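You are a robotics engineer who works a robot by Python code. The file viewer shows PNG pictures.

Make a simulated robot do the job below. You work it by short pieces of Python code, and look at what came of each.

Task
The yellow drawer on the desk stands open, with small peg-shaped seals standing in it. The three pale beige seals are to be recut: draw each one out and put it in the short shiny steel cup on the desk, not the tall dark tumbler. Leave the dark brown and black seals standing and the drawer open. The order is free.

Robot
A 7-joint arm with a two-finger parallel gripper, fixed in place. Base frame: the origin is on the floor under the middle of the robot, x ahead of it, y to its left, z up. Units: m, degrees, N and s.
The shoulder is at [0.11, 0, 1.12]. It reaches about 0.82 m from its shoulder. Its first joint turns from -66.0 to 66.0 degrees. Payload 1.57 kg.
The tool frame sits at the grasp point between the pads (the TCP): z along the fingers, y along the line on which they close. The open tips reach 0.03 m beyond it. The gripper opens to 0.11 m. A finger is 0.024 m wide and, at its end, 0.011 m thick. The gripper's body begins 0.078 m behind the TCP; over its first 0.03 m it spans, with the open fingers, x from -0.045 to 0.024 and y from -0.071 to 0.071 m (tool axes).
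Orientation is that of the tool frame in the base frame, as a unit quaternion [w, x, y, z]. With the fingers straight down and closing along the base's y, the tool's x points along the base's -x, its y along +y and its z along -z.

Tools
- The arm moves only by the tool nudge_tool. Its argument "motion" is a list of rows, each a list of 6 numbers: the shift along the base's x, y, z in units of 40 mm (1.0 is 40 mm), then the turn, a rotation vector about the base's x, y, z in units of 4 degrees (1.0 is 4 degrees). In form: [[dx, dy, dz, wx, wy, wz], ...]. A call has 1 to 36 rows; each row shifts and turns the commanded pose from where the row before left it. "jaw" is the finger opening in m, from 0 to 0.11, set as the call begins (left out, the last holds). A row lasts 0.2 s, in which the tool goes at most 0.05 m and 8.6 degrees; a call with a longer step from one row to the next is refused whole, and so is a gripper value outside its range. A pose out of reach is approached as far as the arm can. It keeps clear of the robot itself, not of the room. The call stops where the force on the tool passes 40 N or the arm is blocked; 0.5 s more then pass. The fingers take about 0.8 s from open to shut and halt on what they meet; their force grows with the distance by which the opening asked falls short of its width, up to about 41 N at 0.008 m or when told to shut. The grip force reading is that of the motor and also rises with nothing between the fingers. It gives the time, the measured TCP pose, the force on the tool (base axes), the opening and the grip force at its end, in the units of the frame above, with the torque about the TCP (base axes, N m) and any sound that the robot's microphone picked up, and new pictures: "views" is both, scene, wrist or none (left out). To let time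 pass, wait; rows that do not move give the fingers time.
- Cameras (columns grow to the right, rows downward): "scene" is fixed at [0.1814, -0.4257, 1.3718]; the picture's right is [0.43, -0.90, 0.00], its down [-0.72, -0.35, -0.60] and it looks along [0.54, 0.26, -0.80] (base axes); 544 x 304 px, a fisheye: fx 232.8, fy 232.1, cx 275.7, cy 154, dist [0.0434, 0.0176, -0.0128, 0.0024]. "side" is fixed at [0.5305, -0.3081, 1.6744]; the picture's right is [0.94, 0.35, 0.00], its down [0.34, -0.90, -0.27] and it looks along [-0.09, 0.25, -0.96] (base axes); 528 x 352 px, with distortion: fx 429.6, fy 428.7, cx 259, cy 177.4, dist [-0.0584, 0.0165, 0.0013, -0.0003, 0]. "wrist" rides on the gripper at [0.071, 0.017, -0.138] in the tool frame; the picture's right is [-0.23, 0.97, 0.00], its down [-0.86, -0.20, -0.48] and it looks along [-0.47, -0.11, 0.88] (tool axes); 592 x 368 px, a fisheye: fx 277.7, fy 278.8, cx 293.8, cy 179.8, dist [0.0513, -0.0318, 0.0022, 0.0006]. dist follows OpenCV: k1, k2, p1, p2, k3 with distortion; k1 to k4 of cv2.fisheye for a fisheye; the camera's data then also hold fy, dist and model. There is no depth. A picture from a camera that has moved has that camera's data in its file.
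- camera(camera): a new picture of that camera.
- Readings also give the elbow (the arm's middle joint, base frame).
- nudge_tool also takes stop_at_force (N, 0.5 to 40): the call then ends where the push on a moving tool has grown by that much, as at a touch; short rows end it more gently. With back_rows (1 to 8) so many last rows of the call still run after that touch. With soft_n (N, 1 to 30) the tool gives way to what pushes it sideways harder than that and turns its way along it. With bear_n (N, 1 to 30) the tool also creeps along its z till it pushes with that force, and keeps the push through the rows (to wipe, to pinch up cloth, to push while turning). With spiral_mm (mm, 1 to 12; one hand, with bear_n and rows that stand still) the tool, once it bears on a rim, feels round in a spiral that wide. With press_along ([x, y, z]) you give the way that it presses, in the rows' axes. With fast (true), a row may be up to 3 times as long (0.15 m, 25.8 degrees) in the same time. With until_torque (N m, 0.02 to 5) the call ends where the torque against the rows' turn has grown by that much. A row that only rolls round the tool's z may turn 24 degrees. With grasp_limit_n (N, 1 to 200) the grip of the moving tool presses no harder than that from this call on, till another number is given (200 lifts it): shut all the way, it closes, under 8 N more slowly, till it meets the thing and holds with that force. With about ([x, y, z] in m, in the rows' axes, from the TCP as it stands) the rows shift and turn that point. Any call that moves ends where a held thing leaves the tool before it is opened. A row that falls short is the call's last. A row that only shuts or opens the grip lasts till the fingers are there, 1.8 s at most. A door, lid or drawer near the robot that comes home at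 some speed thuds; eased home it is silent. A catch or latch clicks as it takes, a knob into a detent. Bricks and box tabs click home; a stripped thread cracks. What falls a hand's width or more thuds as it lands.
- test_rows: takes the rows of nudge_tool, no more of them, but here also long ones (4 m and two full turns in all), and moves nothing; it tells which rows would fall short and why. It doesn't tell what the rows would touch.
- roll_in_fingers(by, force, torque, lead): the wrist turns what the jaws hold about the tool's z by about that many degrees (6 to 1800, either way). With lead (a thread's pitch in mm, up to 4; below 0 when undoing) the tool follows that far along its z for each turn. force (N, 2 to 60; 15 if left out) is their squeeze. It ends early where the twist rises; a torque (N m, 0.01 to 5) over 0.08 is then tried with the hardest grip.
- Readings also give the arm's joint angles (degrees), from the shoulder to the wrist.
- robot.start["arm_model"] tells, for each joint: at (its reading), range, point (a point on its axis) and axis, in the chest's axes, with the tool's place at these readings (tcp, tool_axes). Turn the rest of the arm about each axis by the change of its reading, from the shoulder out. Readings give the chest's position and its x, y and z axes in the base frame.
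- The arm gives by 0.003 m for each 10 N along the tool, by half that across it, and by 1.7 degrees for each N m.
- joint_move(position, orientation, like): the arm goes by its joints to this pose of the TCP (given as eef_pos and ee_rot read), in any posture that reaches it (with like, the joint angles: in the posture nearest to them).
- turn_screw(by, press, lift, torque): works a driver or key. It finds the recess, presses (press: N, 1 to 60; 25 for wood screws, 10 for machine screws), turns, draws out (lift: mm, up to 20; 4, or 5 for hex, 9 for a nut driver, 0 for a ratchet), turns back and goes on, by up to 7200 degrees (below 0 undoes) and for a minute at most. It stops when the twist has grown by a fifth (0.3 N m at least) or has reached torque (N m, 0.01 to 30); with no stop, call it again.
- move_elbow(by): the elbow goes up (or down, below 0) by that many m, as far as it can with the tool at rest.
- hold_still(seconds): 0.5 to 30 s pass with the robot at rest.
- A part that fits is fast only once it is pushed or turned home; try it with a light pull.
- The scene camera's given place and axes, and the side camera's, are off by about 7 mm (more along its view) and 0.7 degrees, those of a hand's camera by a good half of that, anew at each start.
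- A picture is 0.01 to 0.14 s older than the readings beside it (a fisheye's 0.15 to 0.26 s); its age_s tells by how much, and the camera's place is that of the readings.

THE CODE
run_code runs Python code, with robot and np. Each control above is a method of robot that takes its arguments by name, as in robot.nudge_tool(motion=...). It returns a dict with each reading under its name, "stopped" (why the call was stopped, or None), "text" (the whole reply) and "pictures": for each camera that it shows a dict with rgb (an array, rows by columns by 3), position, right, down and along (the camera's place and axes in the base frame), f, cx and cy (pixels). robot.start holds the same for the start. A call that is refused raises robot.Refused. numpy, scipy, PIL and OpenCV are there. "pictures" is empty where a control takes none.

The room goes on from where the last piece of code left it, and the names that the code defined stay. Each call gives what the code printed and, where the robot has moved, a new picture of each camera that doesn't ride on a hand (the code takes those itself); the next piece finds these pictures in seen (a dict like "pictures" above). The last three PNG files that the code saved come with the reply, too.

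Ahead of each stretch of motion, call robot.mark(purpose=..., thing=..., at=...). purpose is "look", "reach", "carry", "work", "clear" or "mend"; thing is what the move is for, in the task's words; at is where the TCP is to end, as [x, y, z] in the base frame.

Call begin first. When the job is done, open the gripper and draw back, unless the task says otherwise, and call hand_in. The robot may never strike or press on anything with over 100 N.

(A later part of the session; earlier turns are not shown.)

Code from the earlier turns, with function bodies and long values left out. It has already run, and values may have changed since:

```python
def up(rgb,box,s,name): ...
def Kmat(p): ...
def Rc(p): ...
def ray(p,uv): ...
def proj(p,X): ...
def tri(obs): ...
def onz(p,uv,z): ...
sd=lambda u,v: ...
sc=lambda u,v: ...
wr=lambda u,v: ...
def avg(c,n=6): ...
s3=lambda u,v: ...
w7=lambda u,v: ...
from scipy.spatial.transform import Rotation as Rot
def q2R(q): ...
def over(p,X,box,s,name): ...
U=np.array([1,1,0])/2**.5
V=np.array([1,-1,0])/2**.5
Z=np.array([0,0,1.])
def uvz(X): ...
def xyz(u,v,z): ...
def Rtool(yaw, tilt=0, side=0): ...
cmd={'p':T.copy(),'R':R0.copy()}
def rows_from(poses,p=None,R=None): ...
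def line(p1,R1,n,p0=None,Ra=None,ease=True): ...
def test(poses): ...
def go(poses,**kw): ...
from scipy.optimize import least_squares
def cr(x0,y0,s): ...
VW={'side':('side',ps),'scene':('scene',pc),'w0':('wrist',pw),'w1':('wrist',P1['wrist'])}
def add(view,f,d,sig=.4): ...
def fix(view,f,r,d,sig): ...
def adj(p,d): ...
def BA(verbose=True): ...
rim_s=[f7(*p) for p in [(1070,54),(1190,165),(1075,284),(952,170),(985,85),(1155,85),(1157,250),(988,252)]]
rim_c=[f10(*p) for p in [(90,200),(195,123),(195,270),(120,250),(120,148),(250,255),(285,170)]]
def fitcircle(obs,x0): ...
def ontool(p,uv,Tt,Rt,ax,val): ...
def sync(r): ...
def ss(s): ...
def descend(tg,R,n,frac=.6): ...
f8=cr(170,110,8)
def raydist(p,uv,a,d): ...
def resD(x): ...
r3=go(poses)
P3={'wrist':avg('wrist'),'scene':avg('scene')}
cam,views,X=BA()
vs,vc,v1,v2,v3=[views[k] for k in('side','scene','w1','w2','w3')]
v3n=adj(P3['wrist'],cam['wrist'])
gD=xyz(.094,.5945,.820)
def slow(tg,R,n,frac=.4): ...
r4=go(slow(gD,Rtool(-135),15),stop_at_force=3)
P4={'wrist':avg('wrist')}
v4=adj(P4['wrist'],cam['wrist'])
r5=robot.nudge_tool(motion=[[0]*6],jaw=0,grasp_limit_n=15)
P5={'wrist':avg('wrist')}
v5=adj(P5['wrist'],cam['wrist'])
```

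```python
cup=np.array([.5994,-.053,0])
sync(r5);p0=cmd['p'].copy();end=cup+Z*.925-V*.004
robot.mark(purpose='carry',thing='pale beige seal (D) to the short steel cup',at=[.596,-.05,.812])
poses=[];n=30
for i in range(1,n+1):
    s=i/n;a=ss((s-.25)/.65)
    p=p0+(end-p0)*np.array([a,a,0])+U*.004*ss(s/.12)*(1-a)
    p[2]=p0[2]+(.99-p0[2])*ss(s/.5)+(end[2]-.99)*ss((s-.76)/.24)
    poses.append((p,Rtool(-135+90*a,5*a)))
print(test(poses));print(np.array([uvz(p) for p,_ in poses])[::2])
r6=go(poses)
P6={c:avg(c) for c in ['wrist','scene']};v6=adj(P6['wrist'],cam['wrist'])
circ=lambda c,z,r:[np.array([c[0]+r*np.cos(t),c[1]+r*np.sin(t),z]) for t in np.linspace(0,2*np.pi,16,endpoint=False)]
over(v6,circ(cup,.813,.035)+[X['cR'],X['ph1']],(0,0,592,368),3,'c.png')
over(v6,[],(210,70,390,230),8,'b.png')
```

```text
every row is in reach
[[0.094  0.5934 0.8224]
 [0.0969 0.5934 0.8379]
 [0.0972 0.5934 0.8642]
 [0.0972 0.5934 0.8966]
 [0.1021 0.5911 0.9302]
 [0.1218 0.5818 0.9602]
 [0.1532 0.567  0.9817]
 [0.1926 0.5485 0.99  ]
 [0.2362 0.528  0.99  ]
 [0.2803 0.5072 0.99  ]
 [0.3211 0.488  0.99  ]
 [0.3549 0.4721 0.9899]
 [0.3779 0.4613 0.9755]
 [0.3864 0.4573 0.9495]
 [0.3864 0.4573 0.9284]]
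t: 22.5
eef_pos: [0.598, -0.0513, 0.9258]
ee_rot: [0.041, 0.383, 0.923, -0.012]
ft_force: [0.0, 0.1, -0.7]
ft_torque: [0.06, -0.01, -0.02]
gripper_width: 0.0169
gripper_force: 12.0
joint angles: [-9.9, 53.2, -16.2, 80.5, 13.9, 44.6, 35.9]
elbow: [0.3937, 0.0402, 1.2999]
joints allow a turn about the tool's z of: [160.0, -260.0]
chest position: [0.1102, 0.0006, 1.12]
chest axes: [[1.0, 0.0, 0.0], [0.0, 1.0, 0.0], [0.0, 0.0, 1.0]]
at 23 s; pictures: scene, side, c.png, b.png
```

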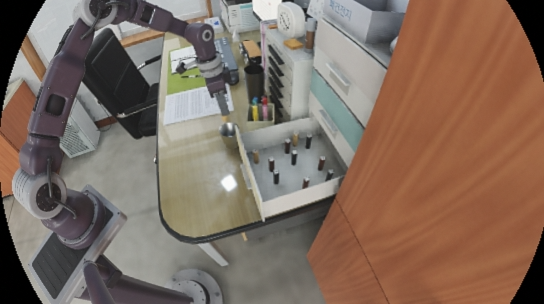

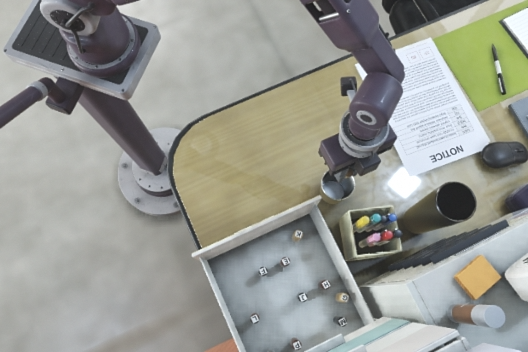

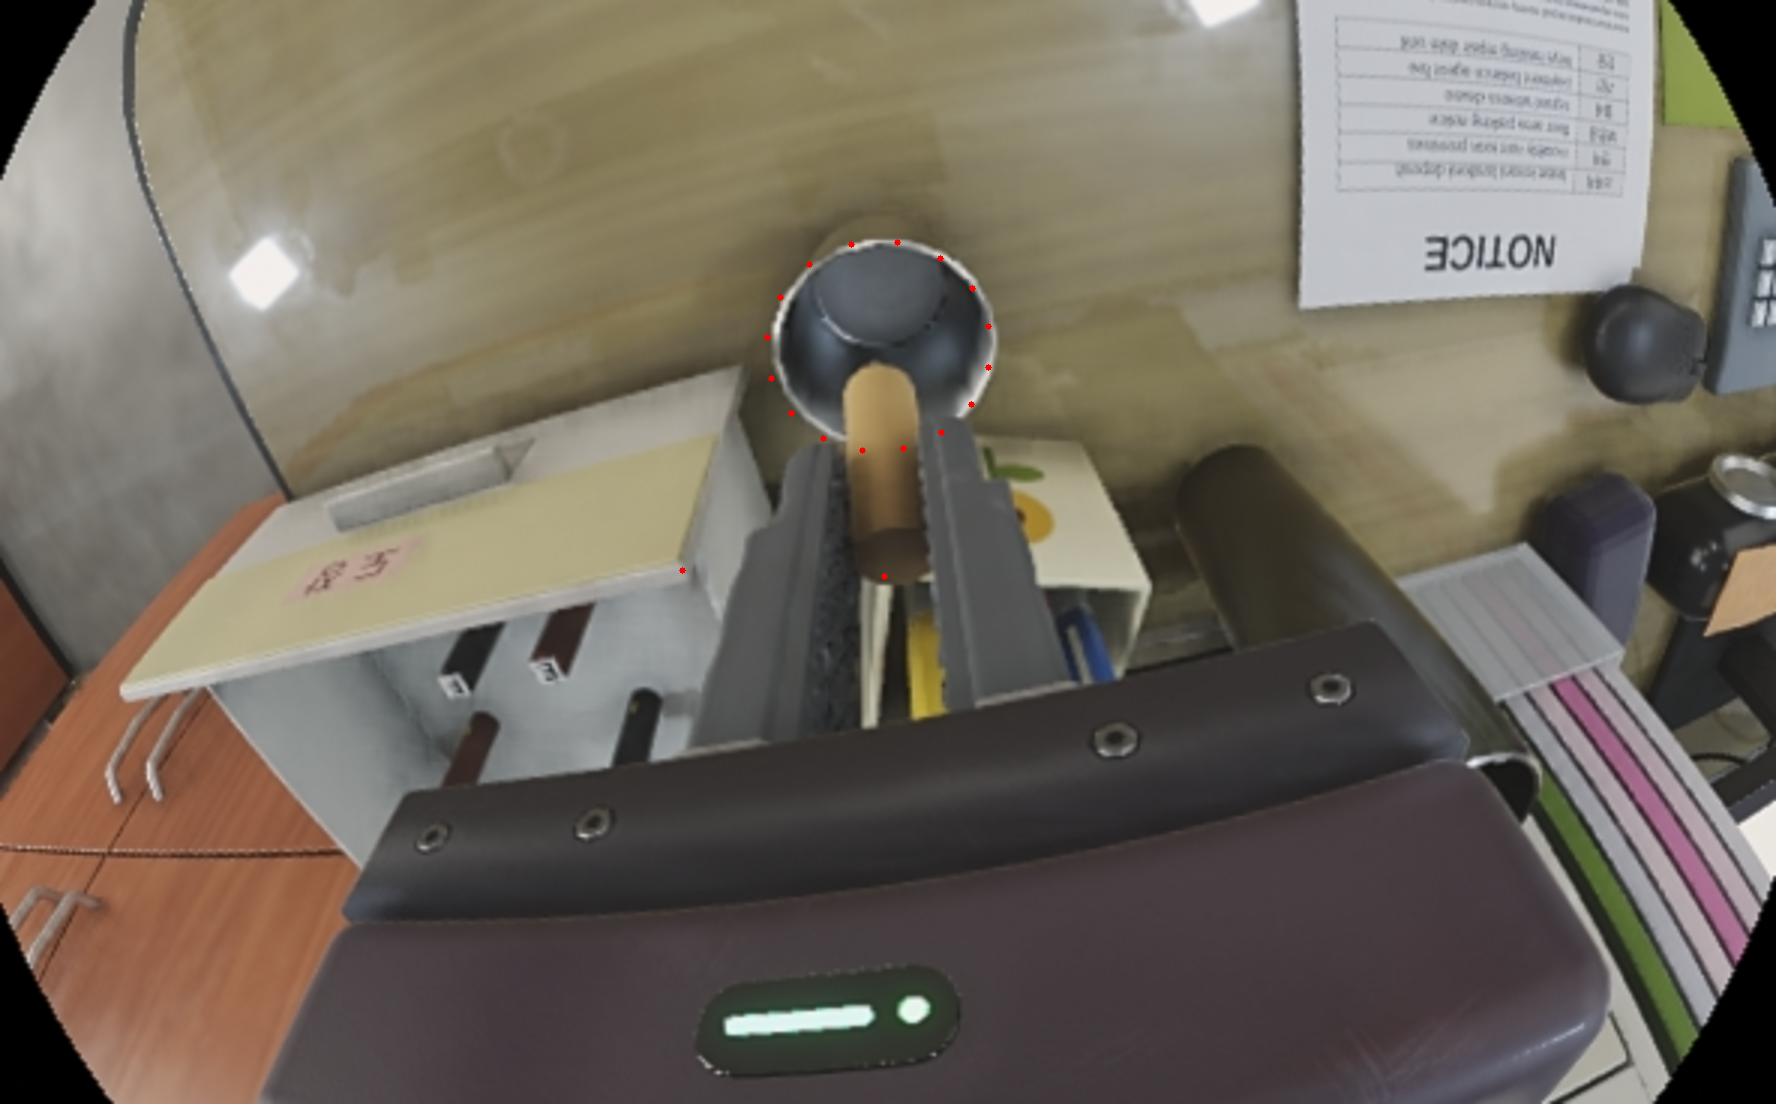

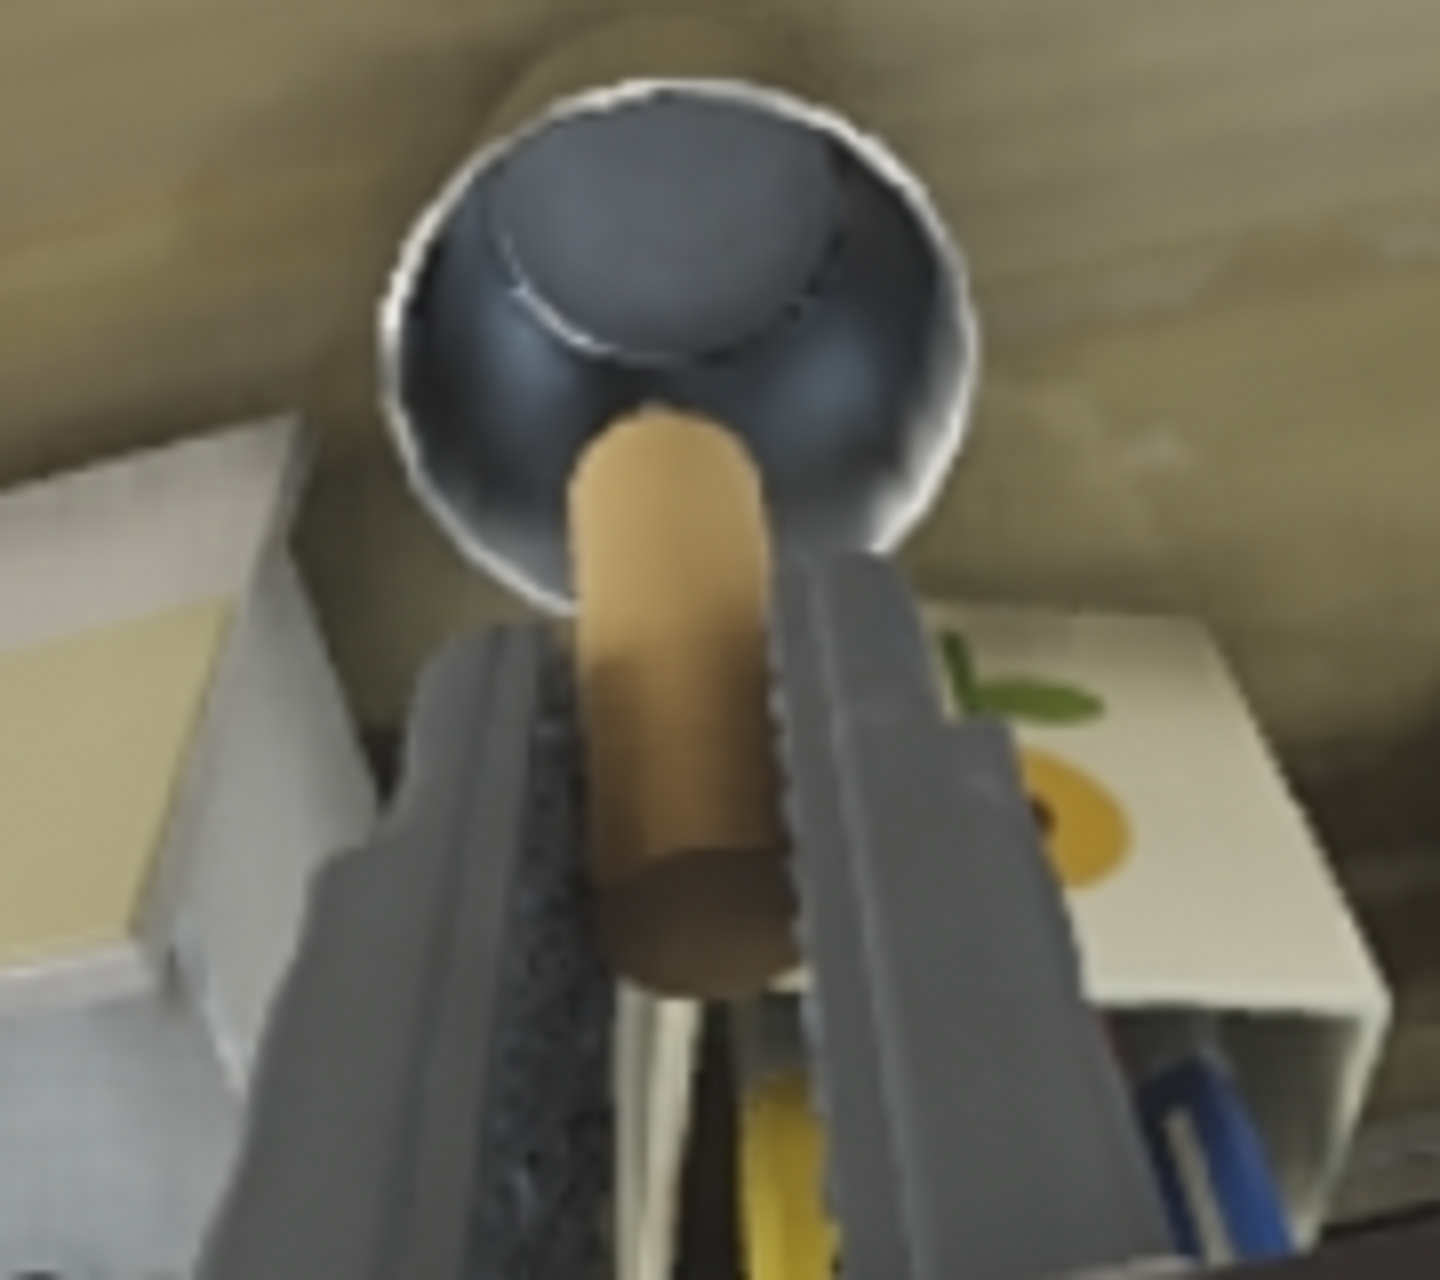

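```python
g8=cr(210,70,8)
rim_w=[g8(*p) for p in [(680,78),(380,345),(980,345),(460,550),(560,612),(890,552),(470,160),(890,155),(945,480),(400,450)]]
print(fitcircle([(vs,rim_s),(vc,rim_c),(v6,rim_w*3)],[.6,-.05,.82,.034]))
print(fitcircle([(vs,rim_s),(v6,rim_w*3)],[.6,-.05,.82,.034]))
print(fitcircle([(vc,rim_c),(v6,rim_w*3)],[.6,-.05,.82,.034]))
bot=[g8(*p) for p in [(495,200),(520,292),(580,342),(670,360),(760,335),(825,270),(840,200)]]
def circ2(p,uvs,z):
    Q=np.array([onz(p,uv,z)[:2] for uv in uvs]);s=least_squares(lambda x:np.linalg.norm(Q-x[:2],axis=1)-x[2],[*Q.mean(0),.03]);return s.x
for z in(.735,.74,.745,.75):print(z,circ2(v6,bot,z))
for z in(.81,.815,.82):print(z,circ2(v6,rim_w,z))
print('paper corner',tri([(v6,s3(1301,308)),(vs,s3(1232,528)),(vc,cr(120,0,4)(455,441))]))
T6=np.array(r6['eef_pos']);R6=q2R(r6['ee_rot'])
print(ontool(v6,g8(708,922),T6,R6,1,0),ontool(v6,g8(668,495),T6,R6,2,.064),ontool(v6,g8(708,922),T6,R6,2,.008))
```

```text
(array([ 0.6007, -0.0517,  0.8114,  0.0351]), np.float64(0.00278302923133774))
(array([ 0.6008, -0.0518,  0.8108,  0.0352]), np.float64(0.001716995671857284))
(array([ 0.601 , -0.0517,  0.8114,  0.035 ]), np.float64(0.002509296606629033))
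0.735 [ 0.6016 -0.0521  0.0259]
0.74 [ 0.6008 -0.051   0.0255]
0.745 [ 0.5999 -0.0499  0.0251]
0.75 [ 0.5991 -0.0487  0.0247]
0.81 [ 0.6013 -0.052   0.0353]
0.815 [ 0.6002 -0.0505  0.0346]
0.82 [ 0.5991 -0.0491  0.0339]
paper corner (array([0.755 , 0.0406, 0.7405]), [np.float64(0.0010941523653529967), np.float64(0.002363049468618291), np.float64(0.0020641346700311755)])
[-0.004   0.      0.0034] [ 0.0091 -0.0001  0.064 ] [-0.0065 -0.0005  0.008 ]
at 23 s; pictures: none, as the robot has not moved
```

```python
cup=np.array([.6008,-.0515,0]);sync(r6)
tg=cup-V*.0055+Z*.8085
robot.mark(purpose='carry',thing='pale beige seal (D) into the short steel cup',at=[float(a) for a in tg])
r7=go(slow(tg,Rtool(-45,5),24,.3),stop_at_force=2.5)
P7={c:avg(c,3) for c in ['wrist']};v7=adj(P7['wrist'],cam['wrist'])
over(v7,circ(cup,.811,.035),(100,20,500,300),4,'c.png');print(uvz(r7['eef_pos']),uvz(cup))
```

```text
t: 28.1
eef_pos: [0.5952, -0.0456, 0.8093]
ee_rot: [0.041, 0.384, 0.922, -0.014]
ft_force: [0.5, 0.2, 0.9]
ft_torque: [0.0, 0.02, 0.03]
gripper_width: 0.0169
gripper_force: 12.4
joint angles: [-8.6, 67.1, -13.1, 79.4, 16.5, 31.6, 35.1]
elbow: [0.4254, 0.0426, 1.2272]
joints allow a turn about the tool's z of: [160.0, -270.0]
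chest position: [0.1102, 0.0006, 1.12]
chest axes: [[1.0, 0.0, 0.0], [0.0, 1.0, 0.0], [0.0, 0.0, 1.0]]
stopped in row 24: the force on the tool changed by as much as was asked; the commanded pose now lies on the row's line, as far along as the tool got
[0.3886 0.4531 0.8093] [0.3884 0.4612 0.    ]
at 28 s; pictures: scene, side, c.png
```

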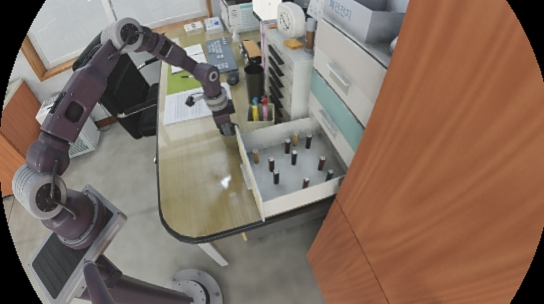

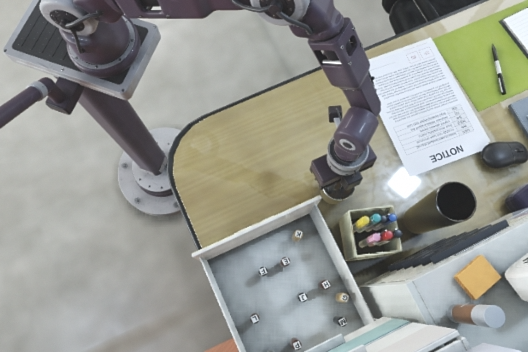

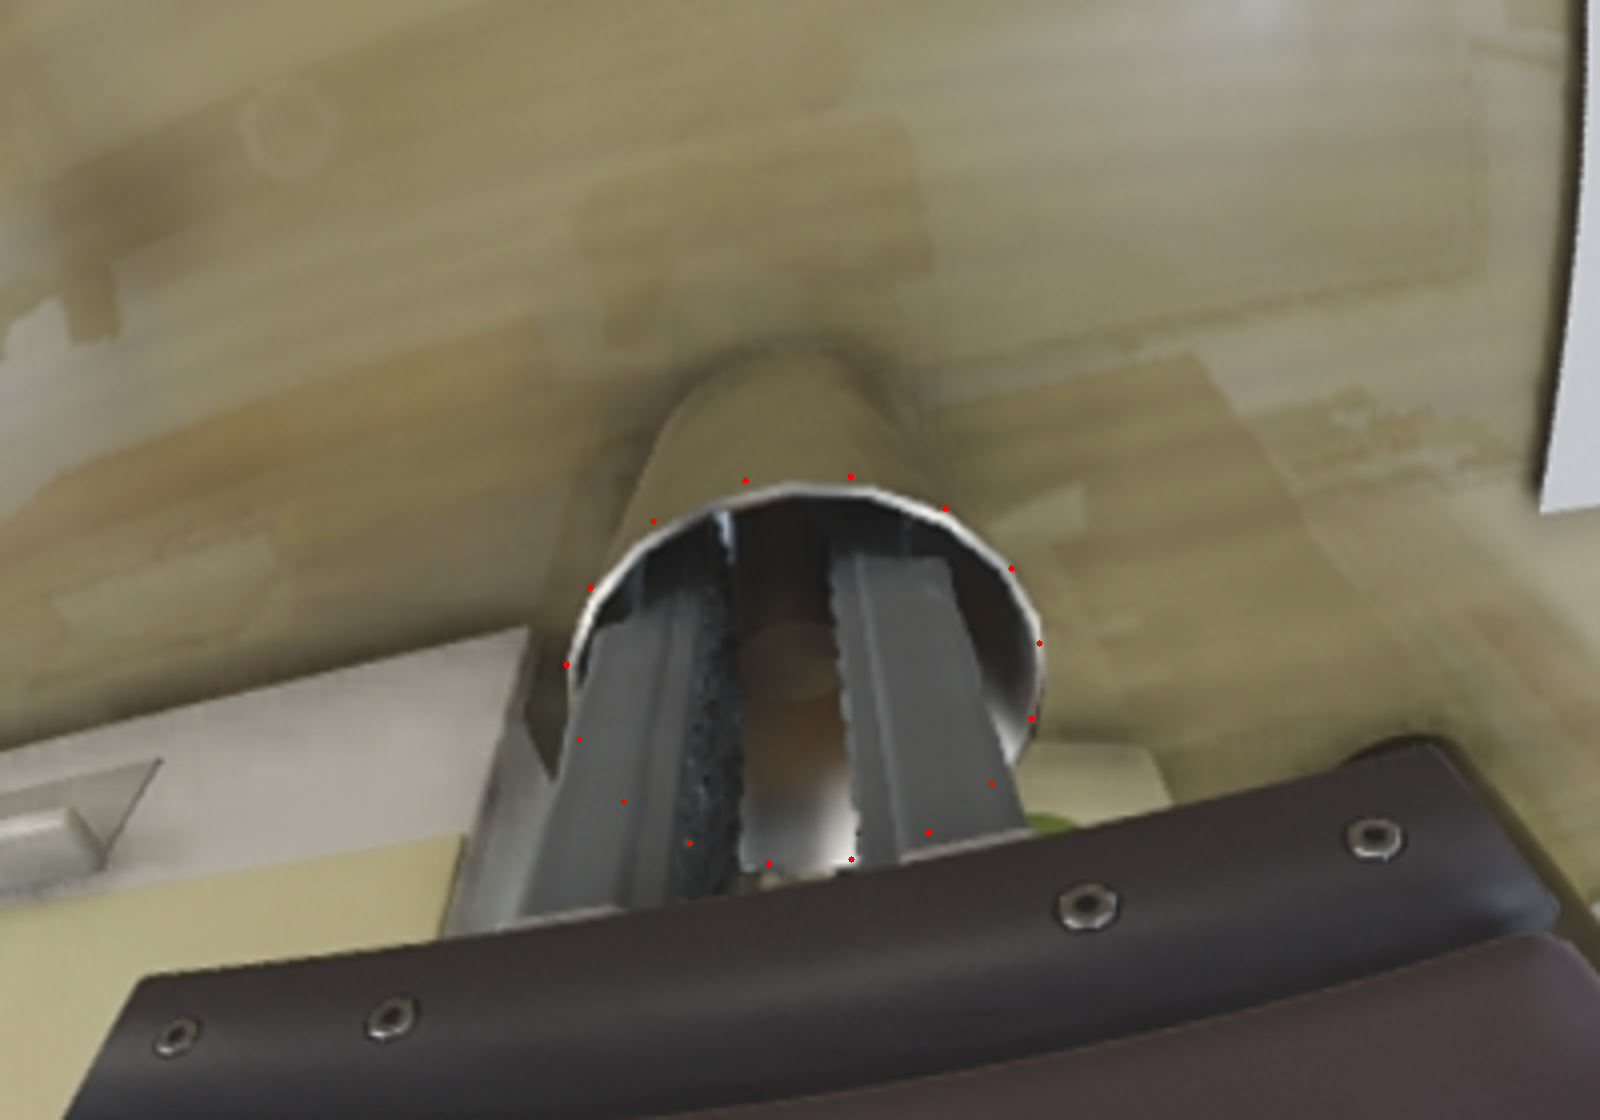

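```python
cmd['R']=Rtool(-45,5);sync(r7);p0=cmd['p'].copy()
top=p0+Z*.065
robot.mark(purpose='clear',thing='pale beige seal (D) in the steel cup',at=[float(a) for a in top])
r8=go([(p0,cmd['R'])],jaw=.022)
r8=go(line(top,Rtool(-45,5),7))
P8={c:avg(c,3) for c in ['wrist']};v8=adj(P8['wrist'],cam['wrist'])
over(v8,circ(cup,.811,.035),(200,60,400,240),7,'b.png')
gK=xyz(.2673,.5162,.827)
robot.mark(purpose='reach',thing='pale beige seal (K)',at=[float(a) for a in gK])
sync(r8);p0=cmd['p'].copy();end=gK+Z*.052
poses=[];n=18
for i in range(1,n+1):
    s=i/n;a=ss((s-.2)/.55)
    p=p0+(end-p0)*np.array([a,a,0])
    p[2]=p0[2]+(.952-p0[2])*ss(s/.38)+(end[2]-.952)*ss((s-.6)/.4)
    poses.append((p,Rtool(-45,5*(1-a))))
r9=go(poses)
P9={c:avg(c) for c in ['wrist']};v9=adj(P9['wrist'],cam['wrist'])
over(v9,[X[k] for k in 'KEFHJG']+[X['bK']],(0,0,592,368),3,'c.png');print(uvz(r9['eef_pos']))
```

```text
t: 28.9
eef_pos: [0.5952, -0.0456, 0.8095]
ee_rot: [0.041, 0.384, 0.922, -0.014]
ft_force: [-0.4, -1.1, -0.4]
mean force: [0.1, 0.01, 0.52]
ft_torque: [-0.02, 0.0, 0.03]
gripper_width: 0.022
gripper_force: 0.1
joint angles: [-8.6, 67.1, -13.1, 79.4, 16.5, 31.6, 35.1]
elbow: [0.4271, 0.0399, 1.2269]
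joints allow a turn about the tool's z of: [160.0, -270.0]
chest position: [0.1102, 0.0006, 1.12]
chest axes: [[1.0, 0.0, 0.0], [0.0, 1.0, 0.0], [0.0, 0.0, 1.0]]
t: 30.8
eef_pos: [0.5955, -0.0474, 0.8753]
ee_rot: [0.042, 0.384, 0.922, -0.014]
ft_force: [0.4, -0.1, 0.2]
ft_torque: [0.01, 0.02, -0.04]
gripper_width: 0.022
gripper_force: 0.1
joint angles: [-9.5, 58.7, -14.8, 81.4, 15.2, 38.1, 35.5]
elbow: [0.4079, 0.0452, 1.273]
joints allow a turn about the tool's z of: [160.0, -270.0]
chest position: [0.1102, 0.0006, 1.12]
chest axes: [[1.0, 0.0, 0.0], [0.0, 1.0, 0.0], [0.0, 0.0, 1.0]]
t: 34.8
eef_pos: [0.5541, -0.174, 0.8791]
ee_rot: [0.0, 0.382, 0.924, -0.001]
ft_force: [0.2, 0.1, 0.0]
ft_torque: [0.0, 0.01, 0.02]
gripper_width: 0.022
gripper_force: 0.1
joint angles: [9.7, 58.2, -11.4, 79.8, 13.9, 43.4, 19.0]
elbow: [0.4024, -0.0584, 1.2765]
joints allow a turn about the tool's z of: [180.0, -250.0]
chest position: [0.1102, 0.0006, 1.12]
chest axes: [[1.0, 0.0, 0.0], [0.0, 1.0, 0.0], [0.0, 0.0, 1.0]]
[0.2688 0.5148 0.8791]
at 35 s; pictures: scene, side, b.png, c.png
```

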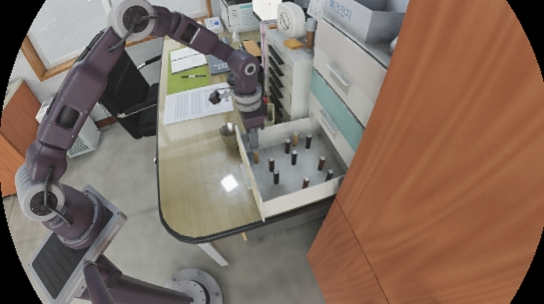

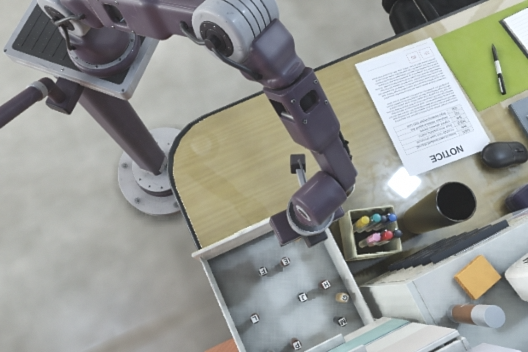

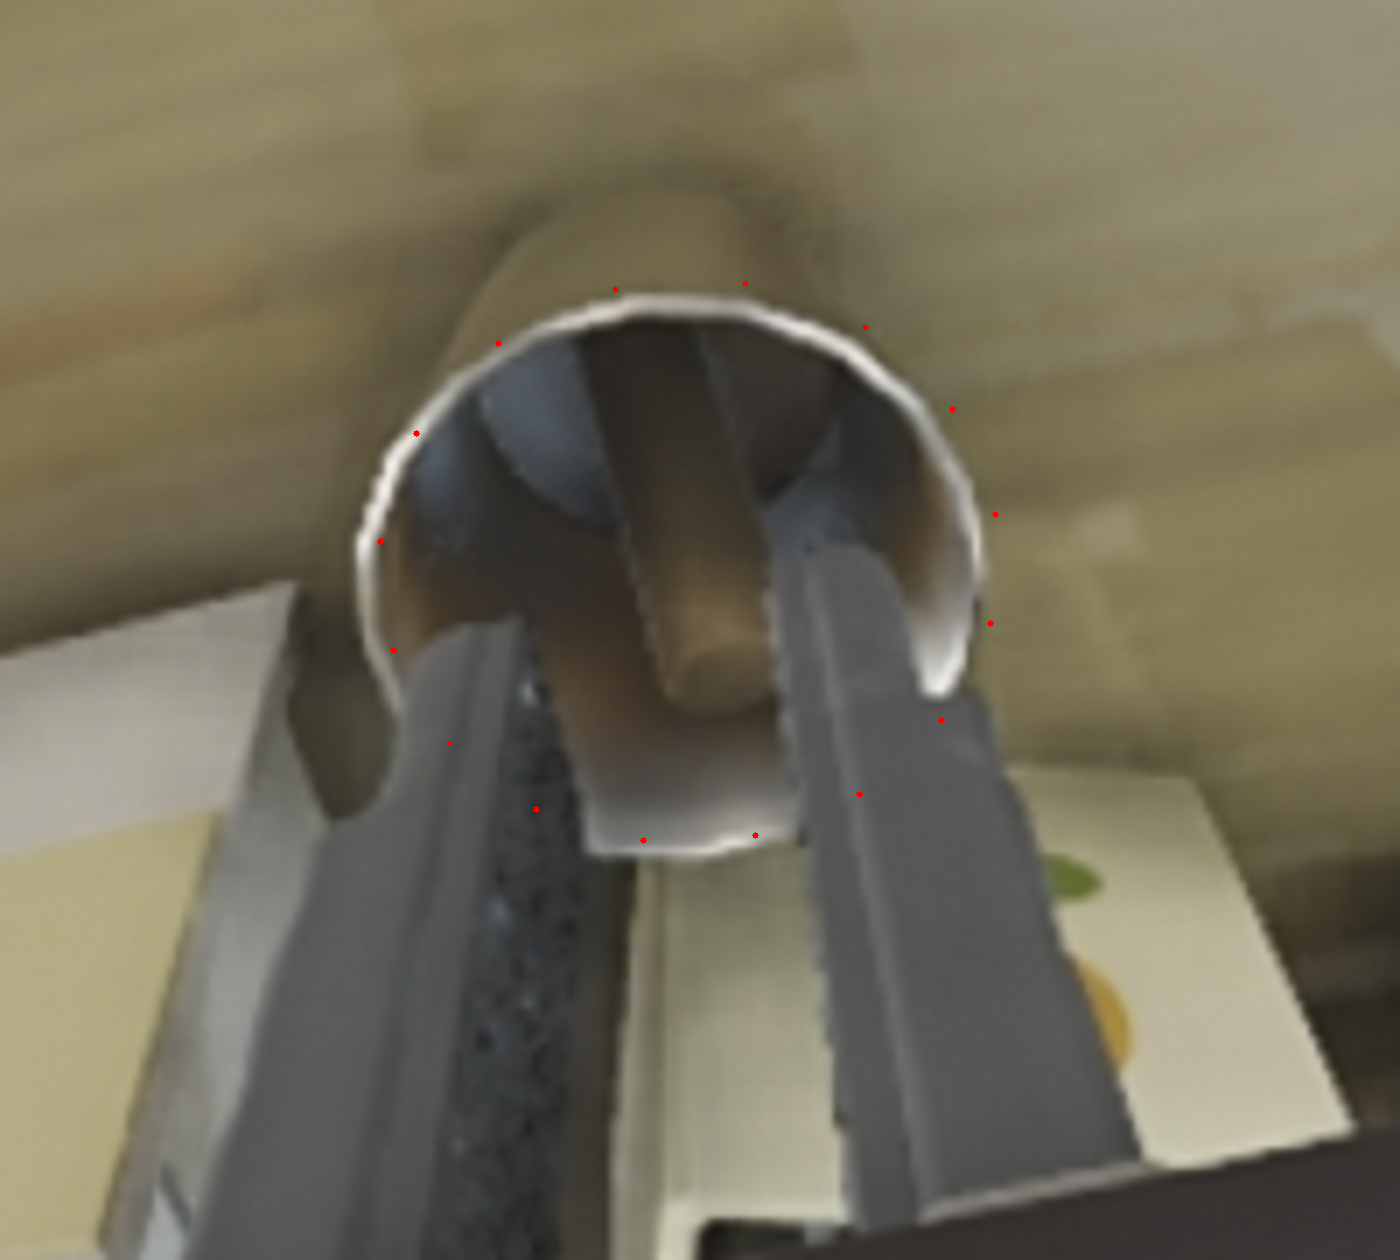

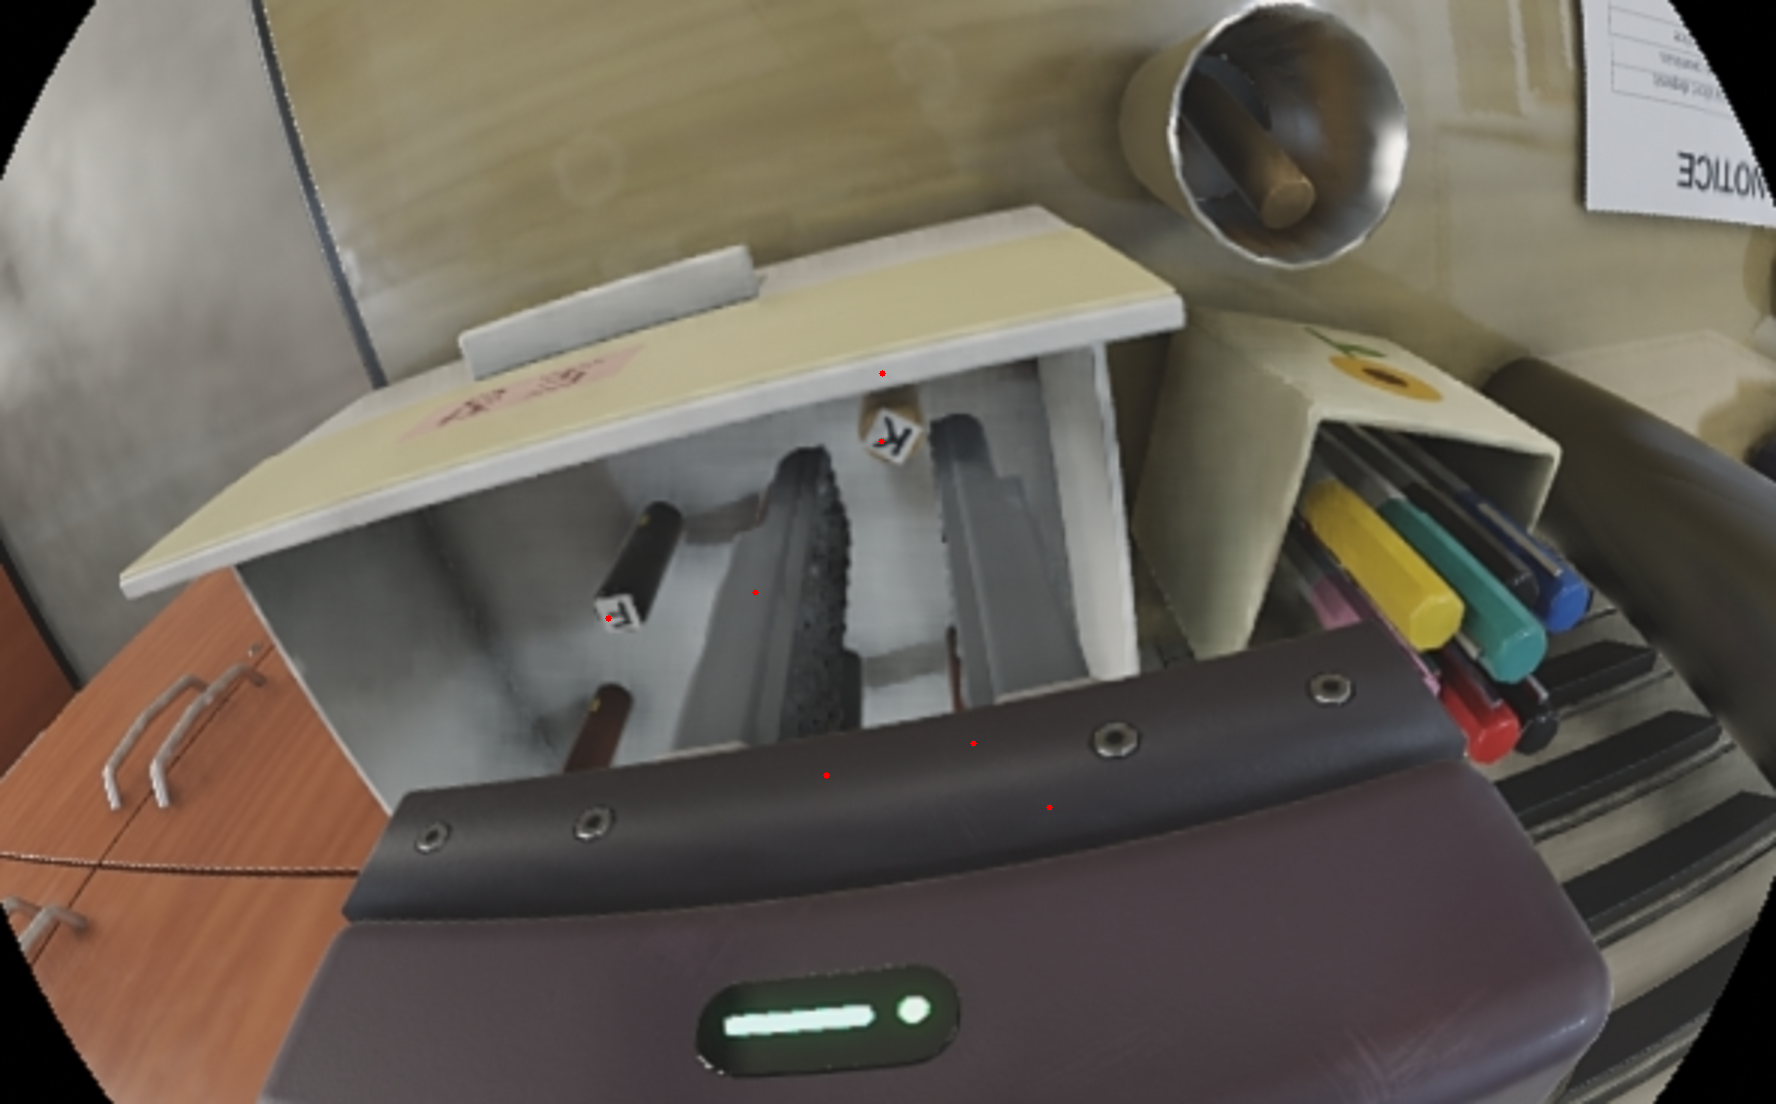

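```python
Kw=onz(v9,s3(891,436),.8155);print(uvz(Kw),uvz(onz(v9,s3(617,613),.8155)),uvz(X['F']))
gK=Kw-V*.001;gK[2]=.827;sync(r9)
robot.mark(purpose='reach',thing='pale beige seal (K)',at=[float(a) for a in gK])
r10=go(slow(gK,Rtool(-45),12),jaw=.036,stop_at_force=2.5)
P10={c:avg(c,3) for c in ['wrist']};v10=adj(P10['wrist'],cam['wrist'])
T10=np.array(r10['eef_pos']);R10=q2R(r10['ee_rot'])
over(v10,[np.array([*T10[:2],.8155])],(0,0,592,368),3,'c.png');print(uvz(T10))
```

```text
[0.2702 0.5191 0.8155] [0.1768 0.5546 0.8155] [0.1731 0.5557 0.8155]
t: 37.6
eef_pos: [0.5572, -0.1766, 0.8274]
ee_rot: [0.0, 0.382, 0.924, -0.001]
ft_force: [0.3, 0.1, 0.0]
ft_torque: [-0.02, 0.02, -0.01]
gripper_width: 0.0361
gripper_force: 0.0
joint angles: [10.6, 65.0, -10.1, 77.5, 14.5, 38.8, 18.6]
elbow: [0.42, -0.0643, 1.2373]
joints allow a turn about the tool's z of: [180.0, -250.0]
chest position: [0.1102, 0.0006, 1.12]
chest axes: [[1.0, 0.0, 0.0], [0.0, 1.0, 0.0], [0.0, 0.0, 1.0]]
[0.2691 0.5189 0.8274]
at 38 s; pictures: scene, side, c.png
```

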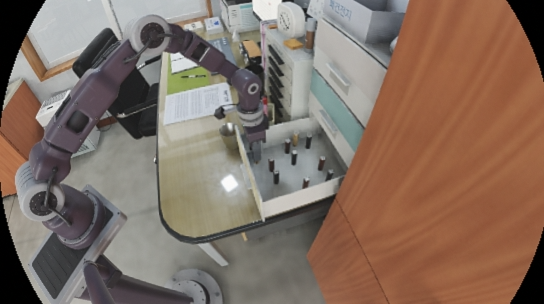

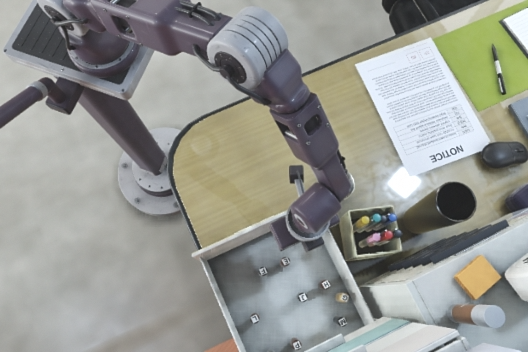

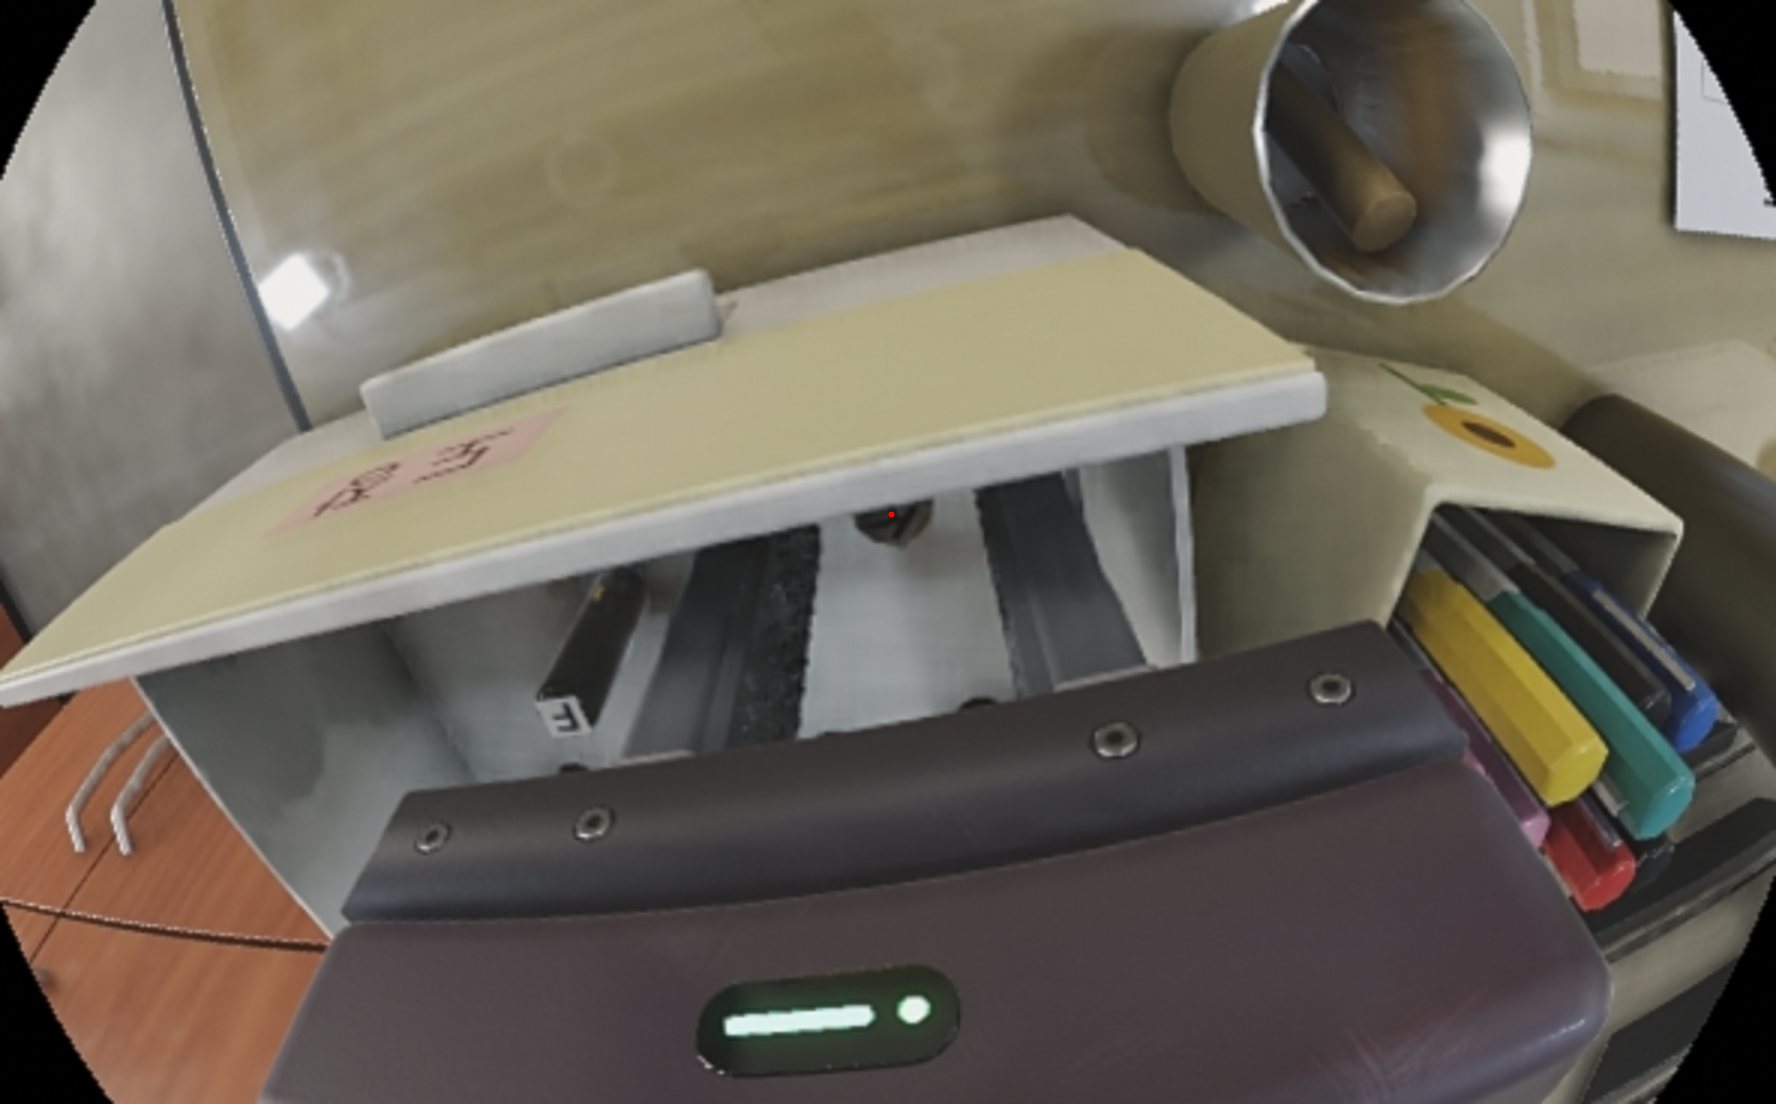

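```python
r11=robot.nudge_tool(motion=[[0]*6],jaw=0,grasp_limit_n=15);print(r11['text'])
h7=cr(200,60,7)
c8=circ2(v8,[h7(*p) for p in [(680,293),(357,560),(985,560),(670,858),(445,388),(915,392),(395,710),(950,695)]],.811)
c9=circ2(v9,[s3(*p) for p in [(1168,135),(1408,135),(1295,269),(1200,45),(1380,55),(1210,228),(1375,230)]],.811)
print(c8,c9,cup)
def shift(p,d): q=dict(p);q['position']=p['position']+d;return q
v8s=shift(v8,cup-np.r_[c8[:2],0]);v9s=shift(v9,cup-np.r_[c9[:2],0])
Du,e=tri([(v8s,h7(725,672)),(v9s,s3(1287,203))]);print(uvz(Du-cup),e)
def res(b):
    d=(Du-b)/np.linalg.norm(Du-b)
    return [raydist(v8s,h7(640,335),Du,d),raydist(v9s,s3(1205,100),Du,d),np.linalg.norm(Du-b)-.06]
Dl=least_squares(res,cup+xyz(0,-.015,.75)).x;print(uvz(Dl-cup))
```

```text
t: 39.7
eef_pos: [0.5573, -0.1766, 0.8273]
ee_rot: [0.0, 0.382, 0.924, -0.001]
ft_force: [0.3, -0.5, -0.8]
mean force: [0.0, -0.13, 0.09]
ft_torque: [0.03, 0.0, 0.0]
gripper_width: 0.0166
gripper_force: 12.2
joint angles: [10.6, 65.0, -10.1, 77.5, 14.5, 38.8, 18.6]
elbow: [0.42, -0.0643, 1.2373]
joints allow a turn about the tool's z of: [180.0, -250.0]
chest position: [0.1102, 0.0006, 1.12]
chest axes: [[1.0, 0.0, 0.0], [0.0, 1.0, 0.0], [0.0, 0.0, 1.0]]
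[ 0.6    -0.0541  0.0354] [ 0.6023 -0.051   0.0349] [ 0.6008 -0.0515  0.    ]
[0.0026 0.0198 0.7948] [np.float64(0.00013294721874677448), np.float64(0.0001329472187469721)]
[-0.0006 -0.0117  0.7439]
at 40 s; pictures: scene, side
```

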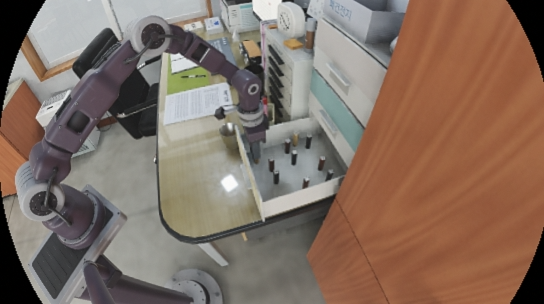

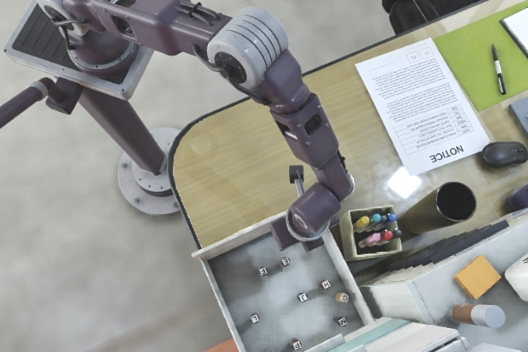

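```python
sync(r11);p0=cmd['p'].copy();place=cup+xyz(-.017,.003,.846);end=place+Z*.052
robot.mark(purpose='carry',thing='pale beige seal (K) to the short steel cup',at=[float(a) for a in place])
poses=[];n=24
for i in range(1,n+1):
    s=i/n;a=ss((s-.36)/.44)
    p=p0+(end-p0)*np.array([a,a,0])
    p[2]=p0[2]+(.988-p0[2])*ss(s/.5)+(end[2]-.988)*ss((s-.66)/.34)
    poses.append((p,Rtool(-45)))
r12=go(poses)
P12={c:avg(c) for c in ['wrist']};v12=adj(P12['wrist'],cam['wrist'])
over(v12,circ(cup,.811,.035),(220,70,400,230),8,'c.png');print(uvz(r12['eef_pos']-cup))
```

```text
t: 45.0
eef_pos: [0.59, -0.064, 0.8974]
ee_rot: [0.0, 0.382, 0.924, -0.001]
ft_force: [-0.1, 0.4, -1.3]
ft_torque: [0.0, -0.01, 0.0]
gripper_width: 0.0165
gripper_force: 11.6
joint angles: [-3.9, 57.1, -11.6, 77.0, 13.1, 47.2, 33.5]
elbow: [0.4077, 0.0157, 1.2817]
joints allow a turn about the tool's z of: [160.0, -260.0]
chest position: [0.1102, 0.0006, 1.12]
chest axes: [[1.0, 0.0, 0.0], [0.0, 1.0, 0.0], [0.0, 0.0, 1.0]]
[-0.0165  0.0012  0.8974]
at 45 s; pictures: scene, side, c.png
```

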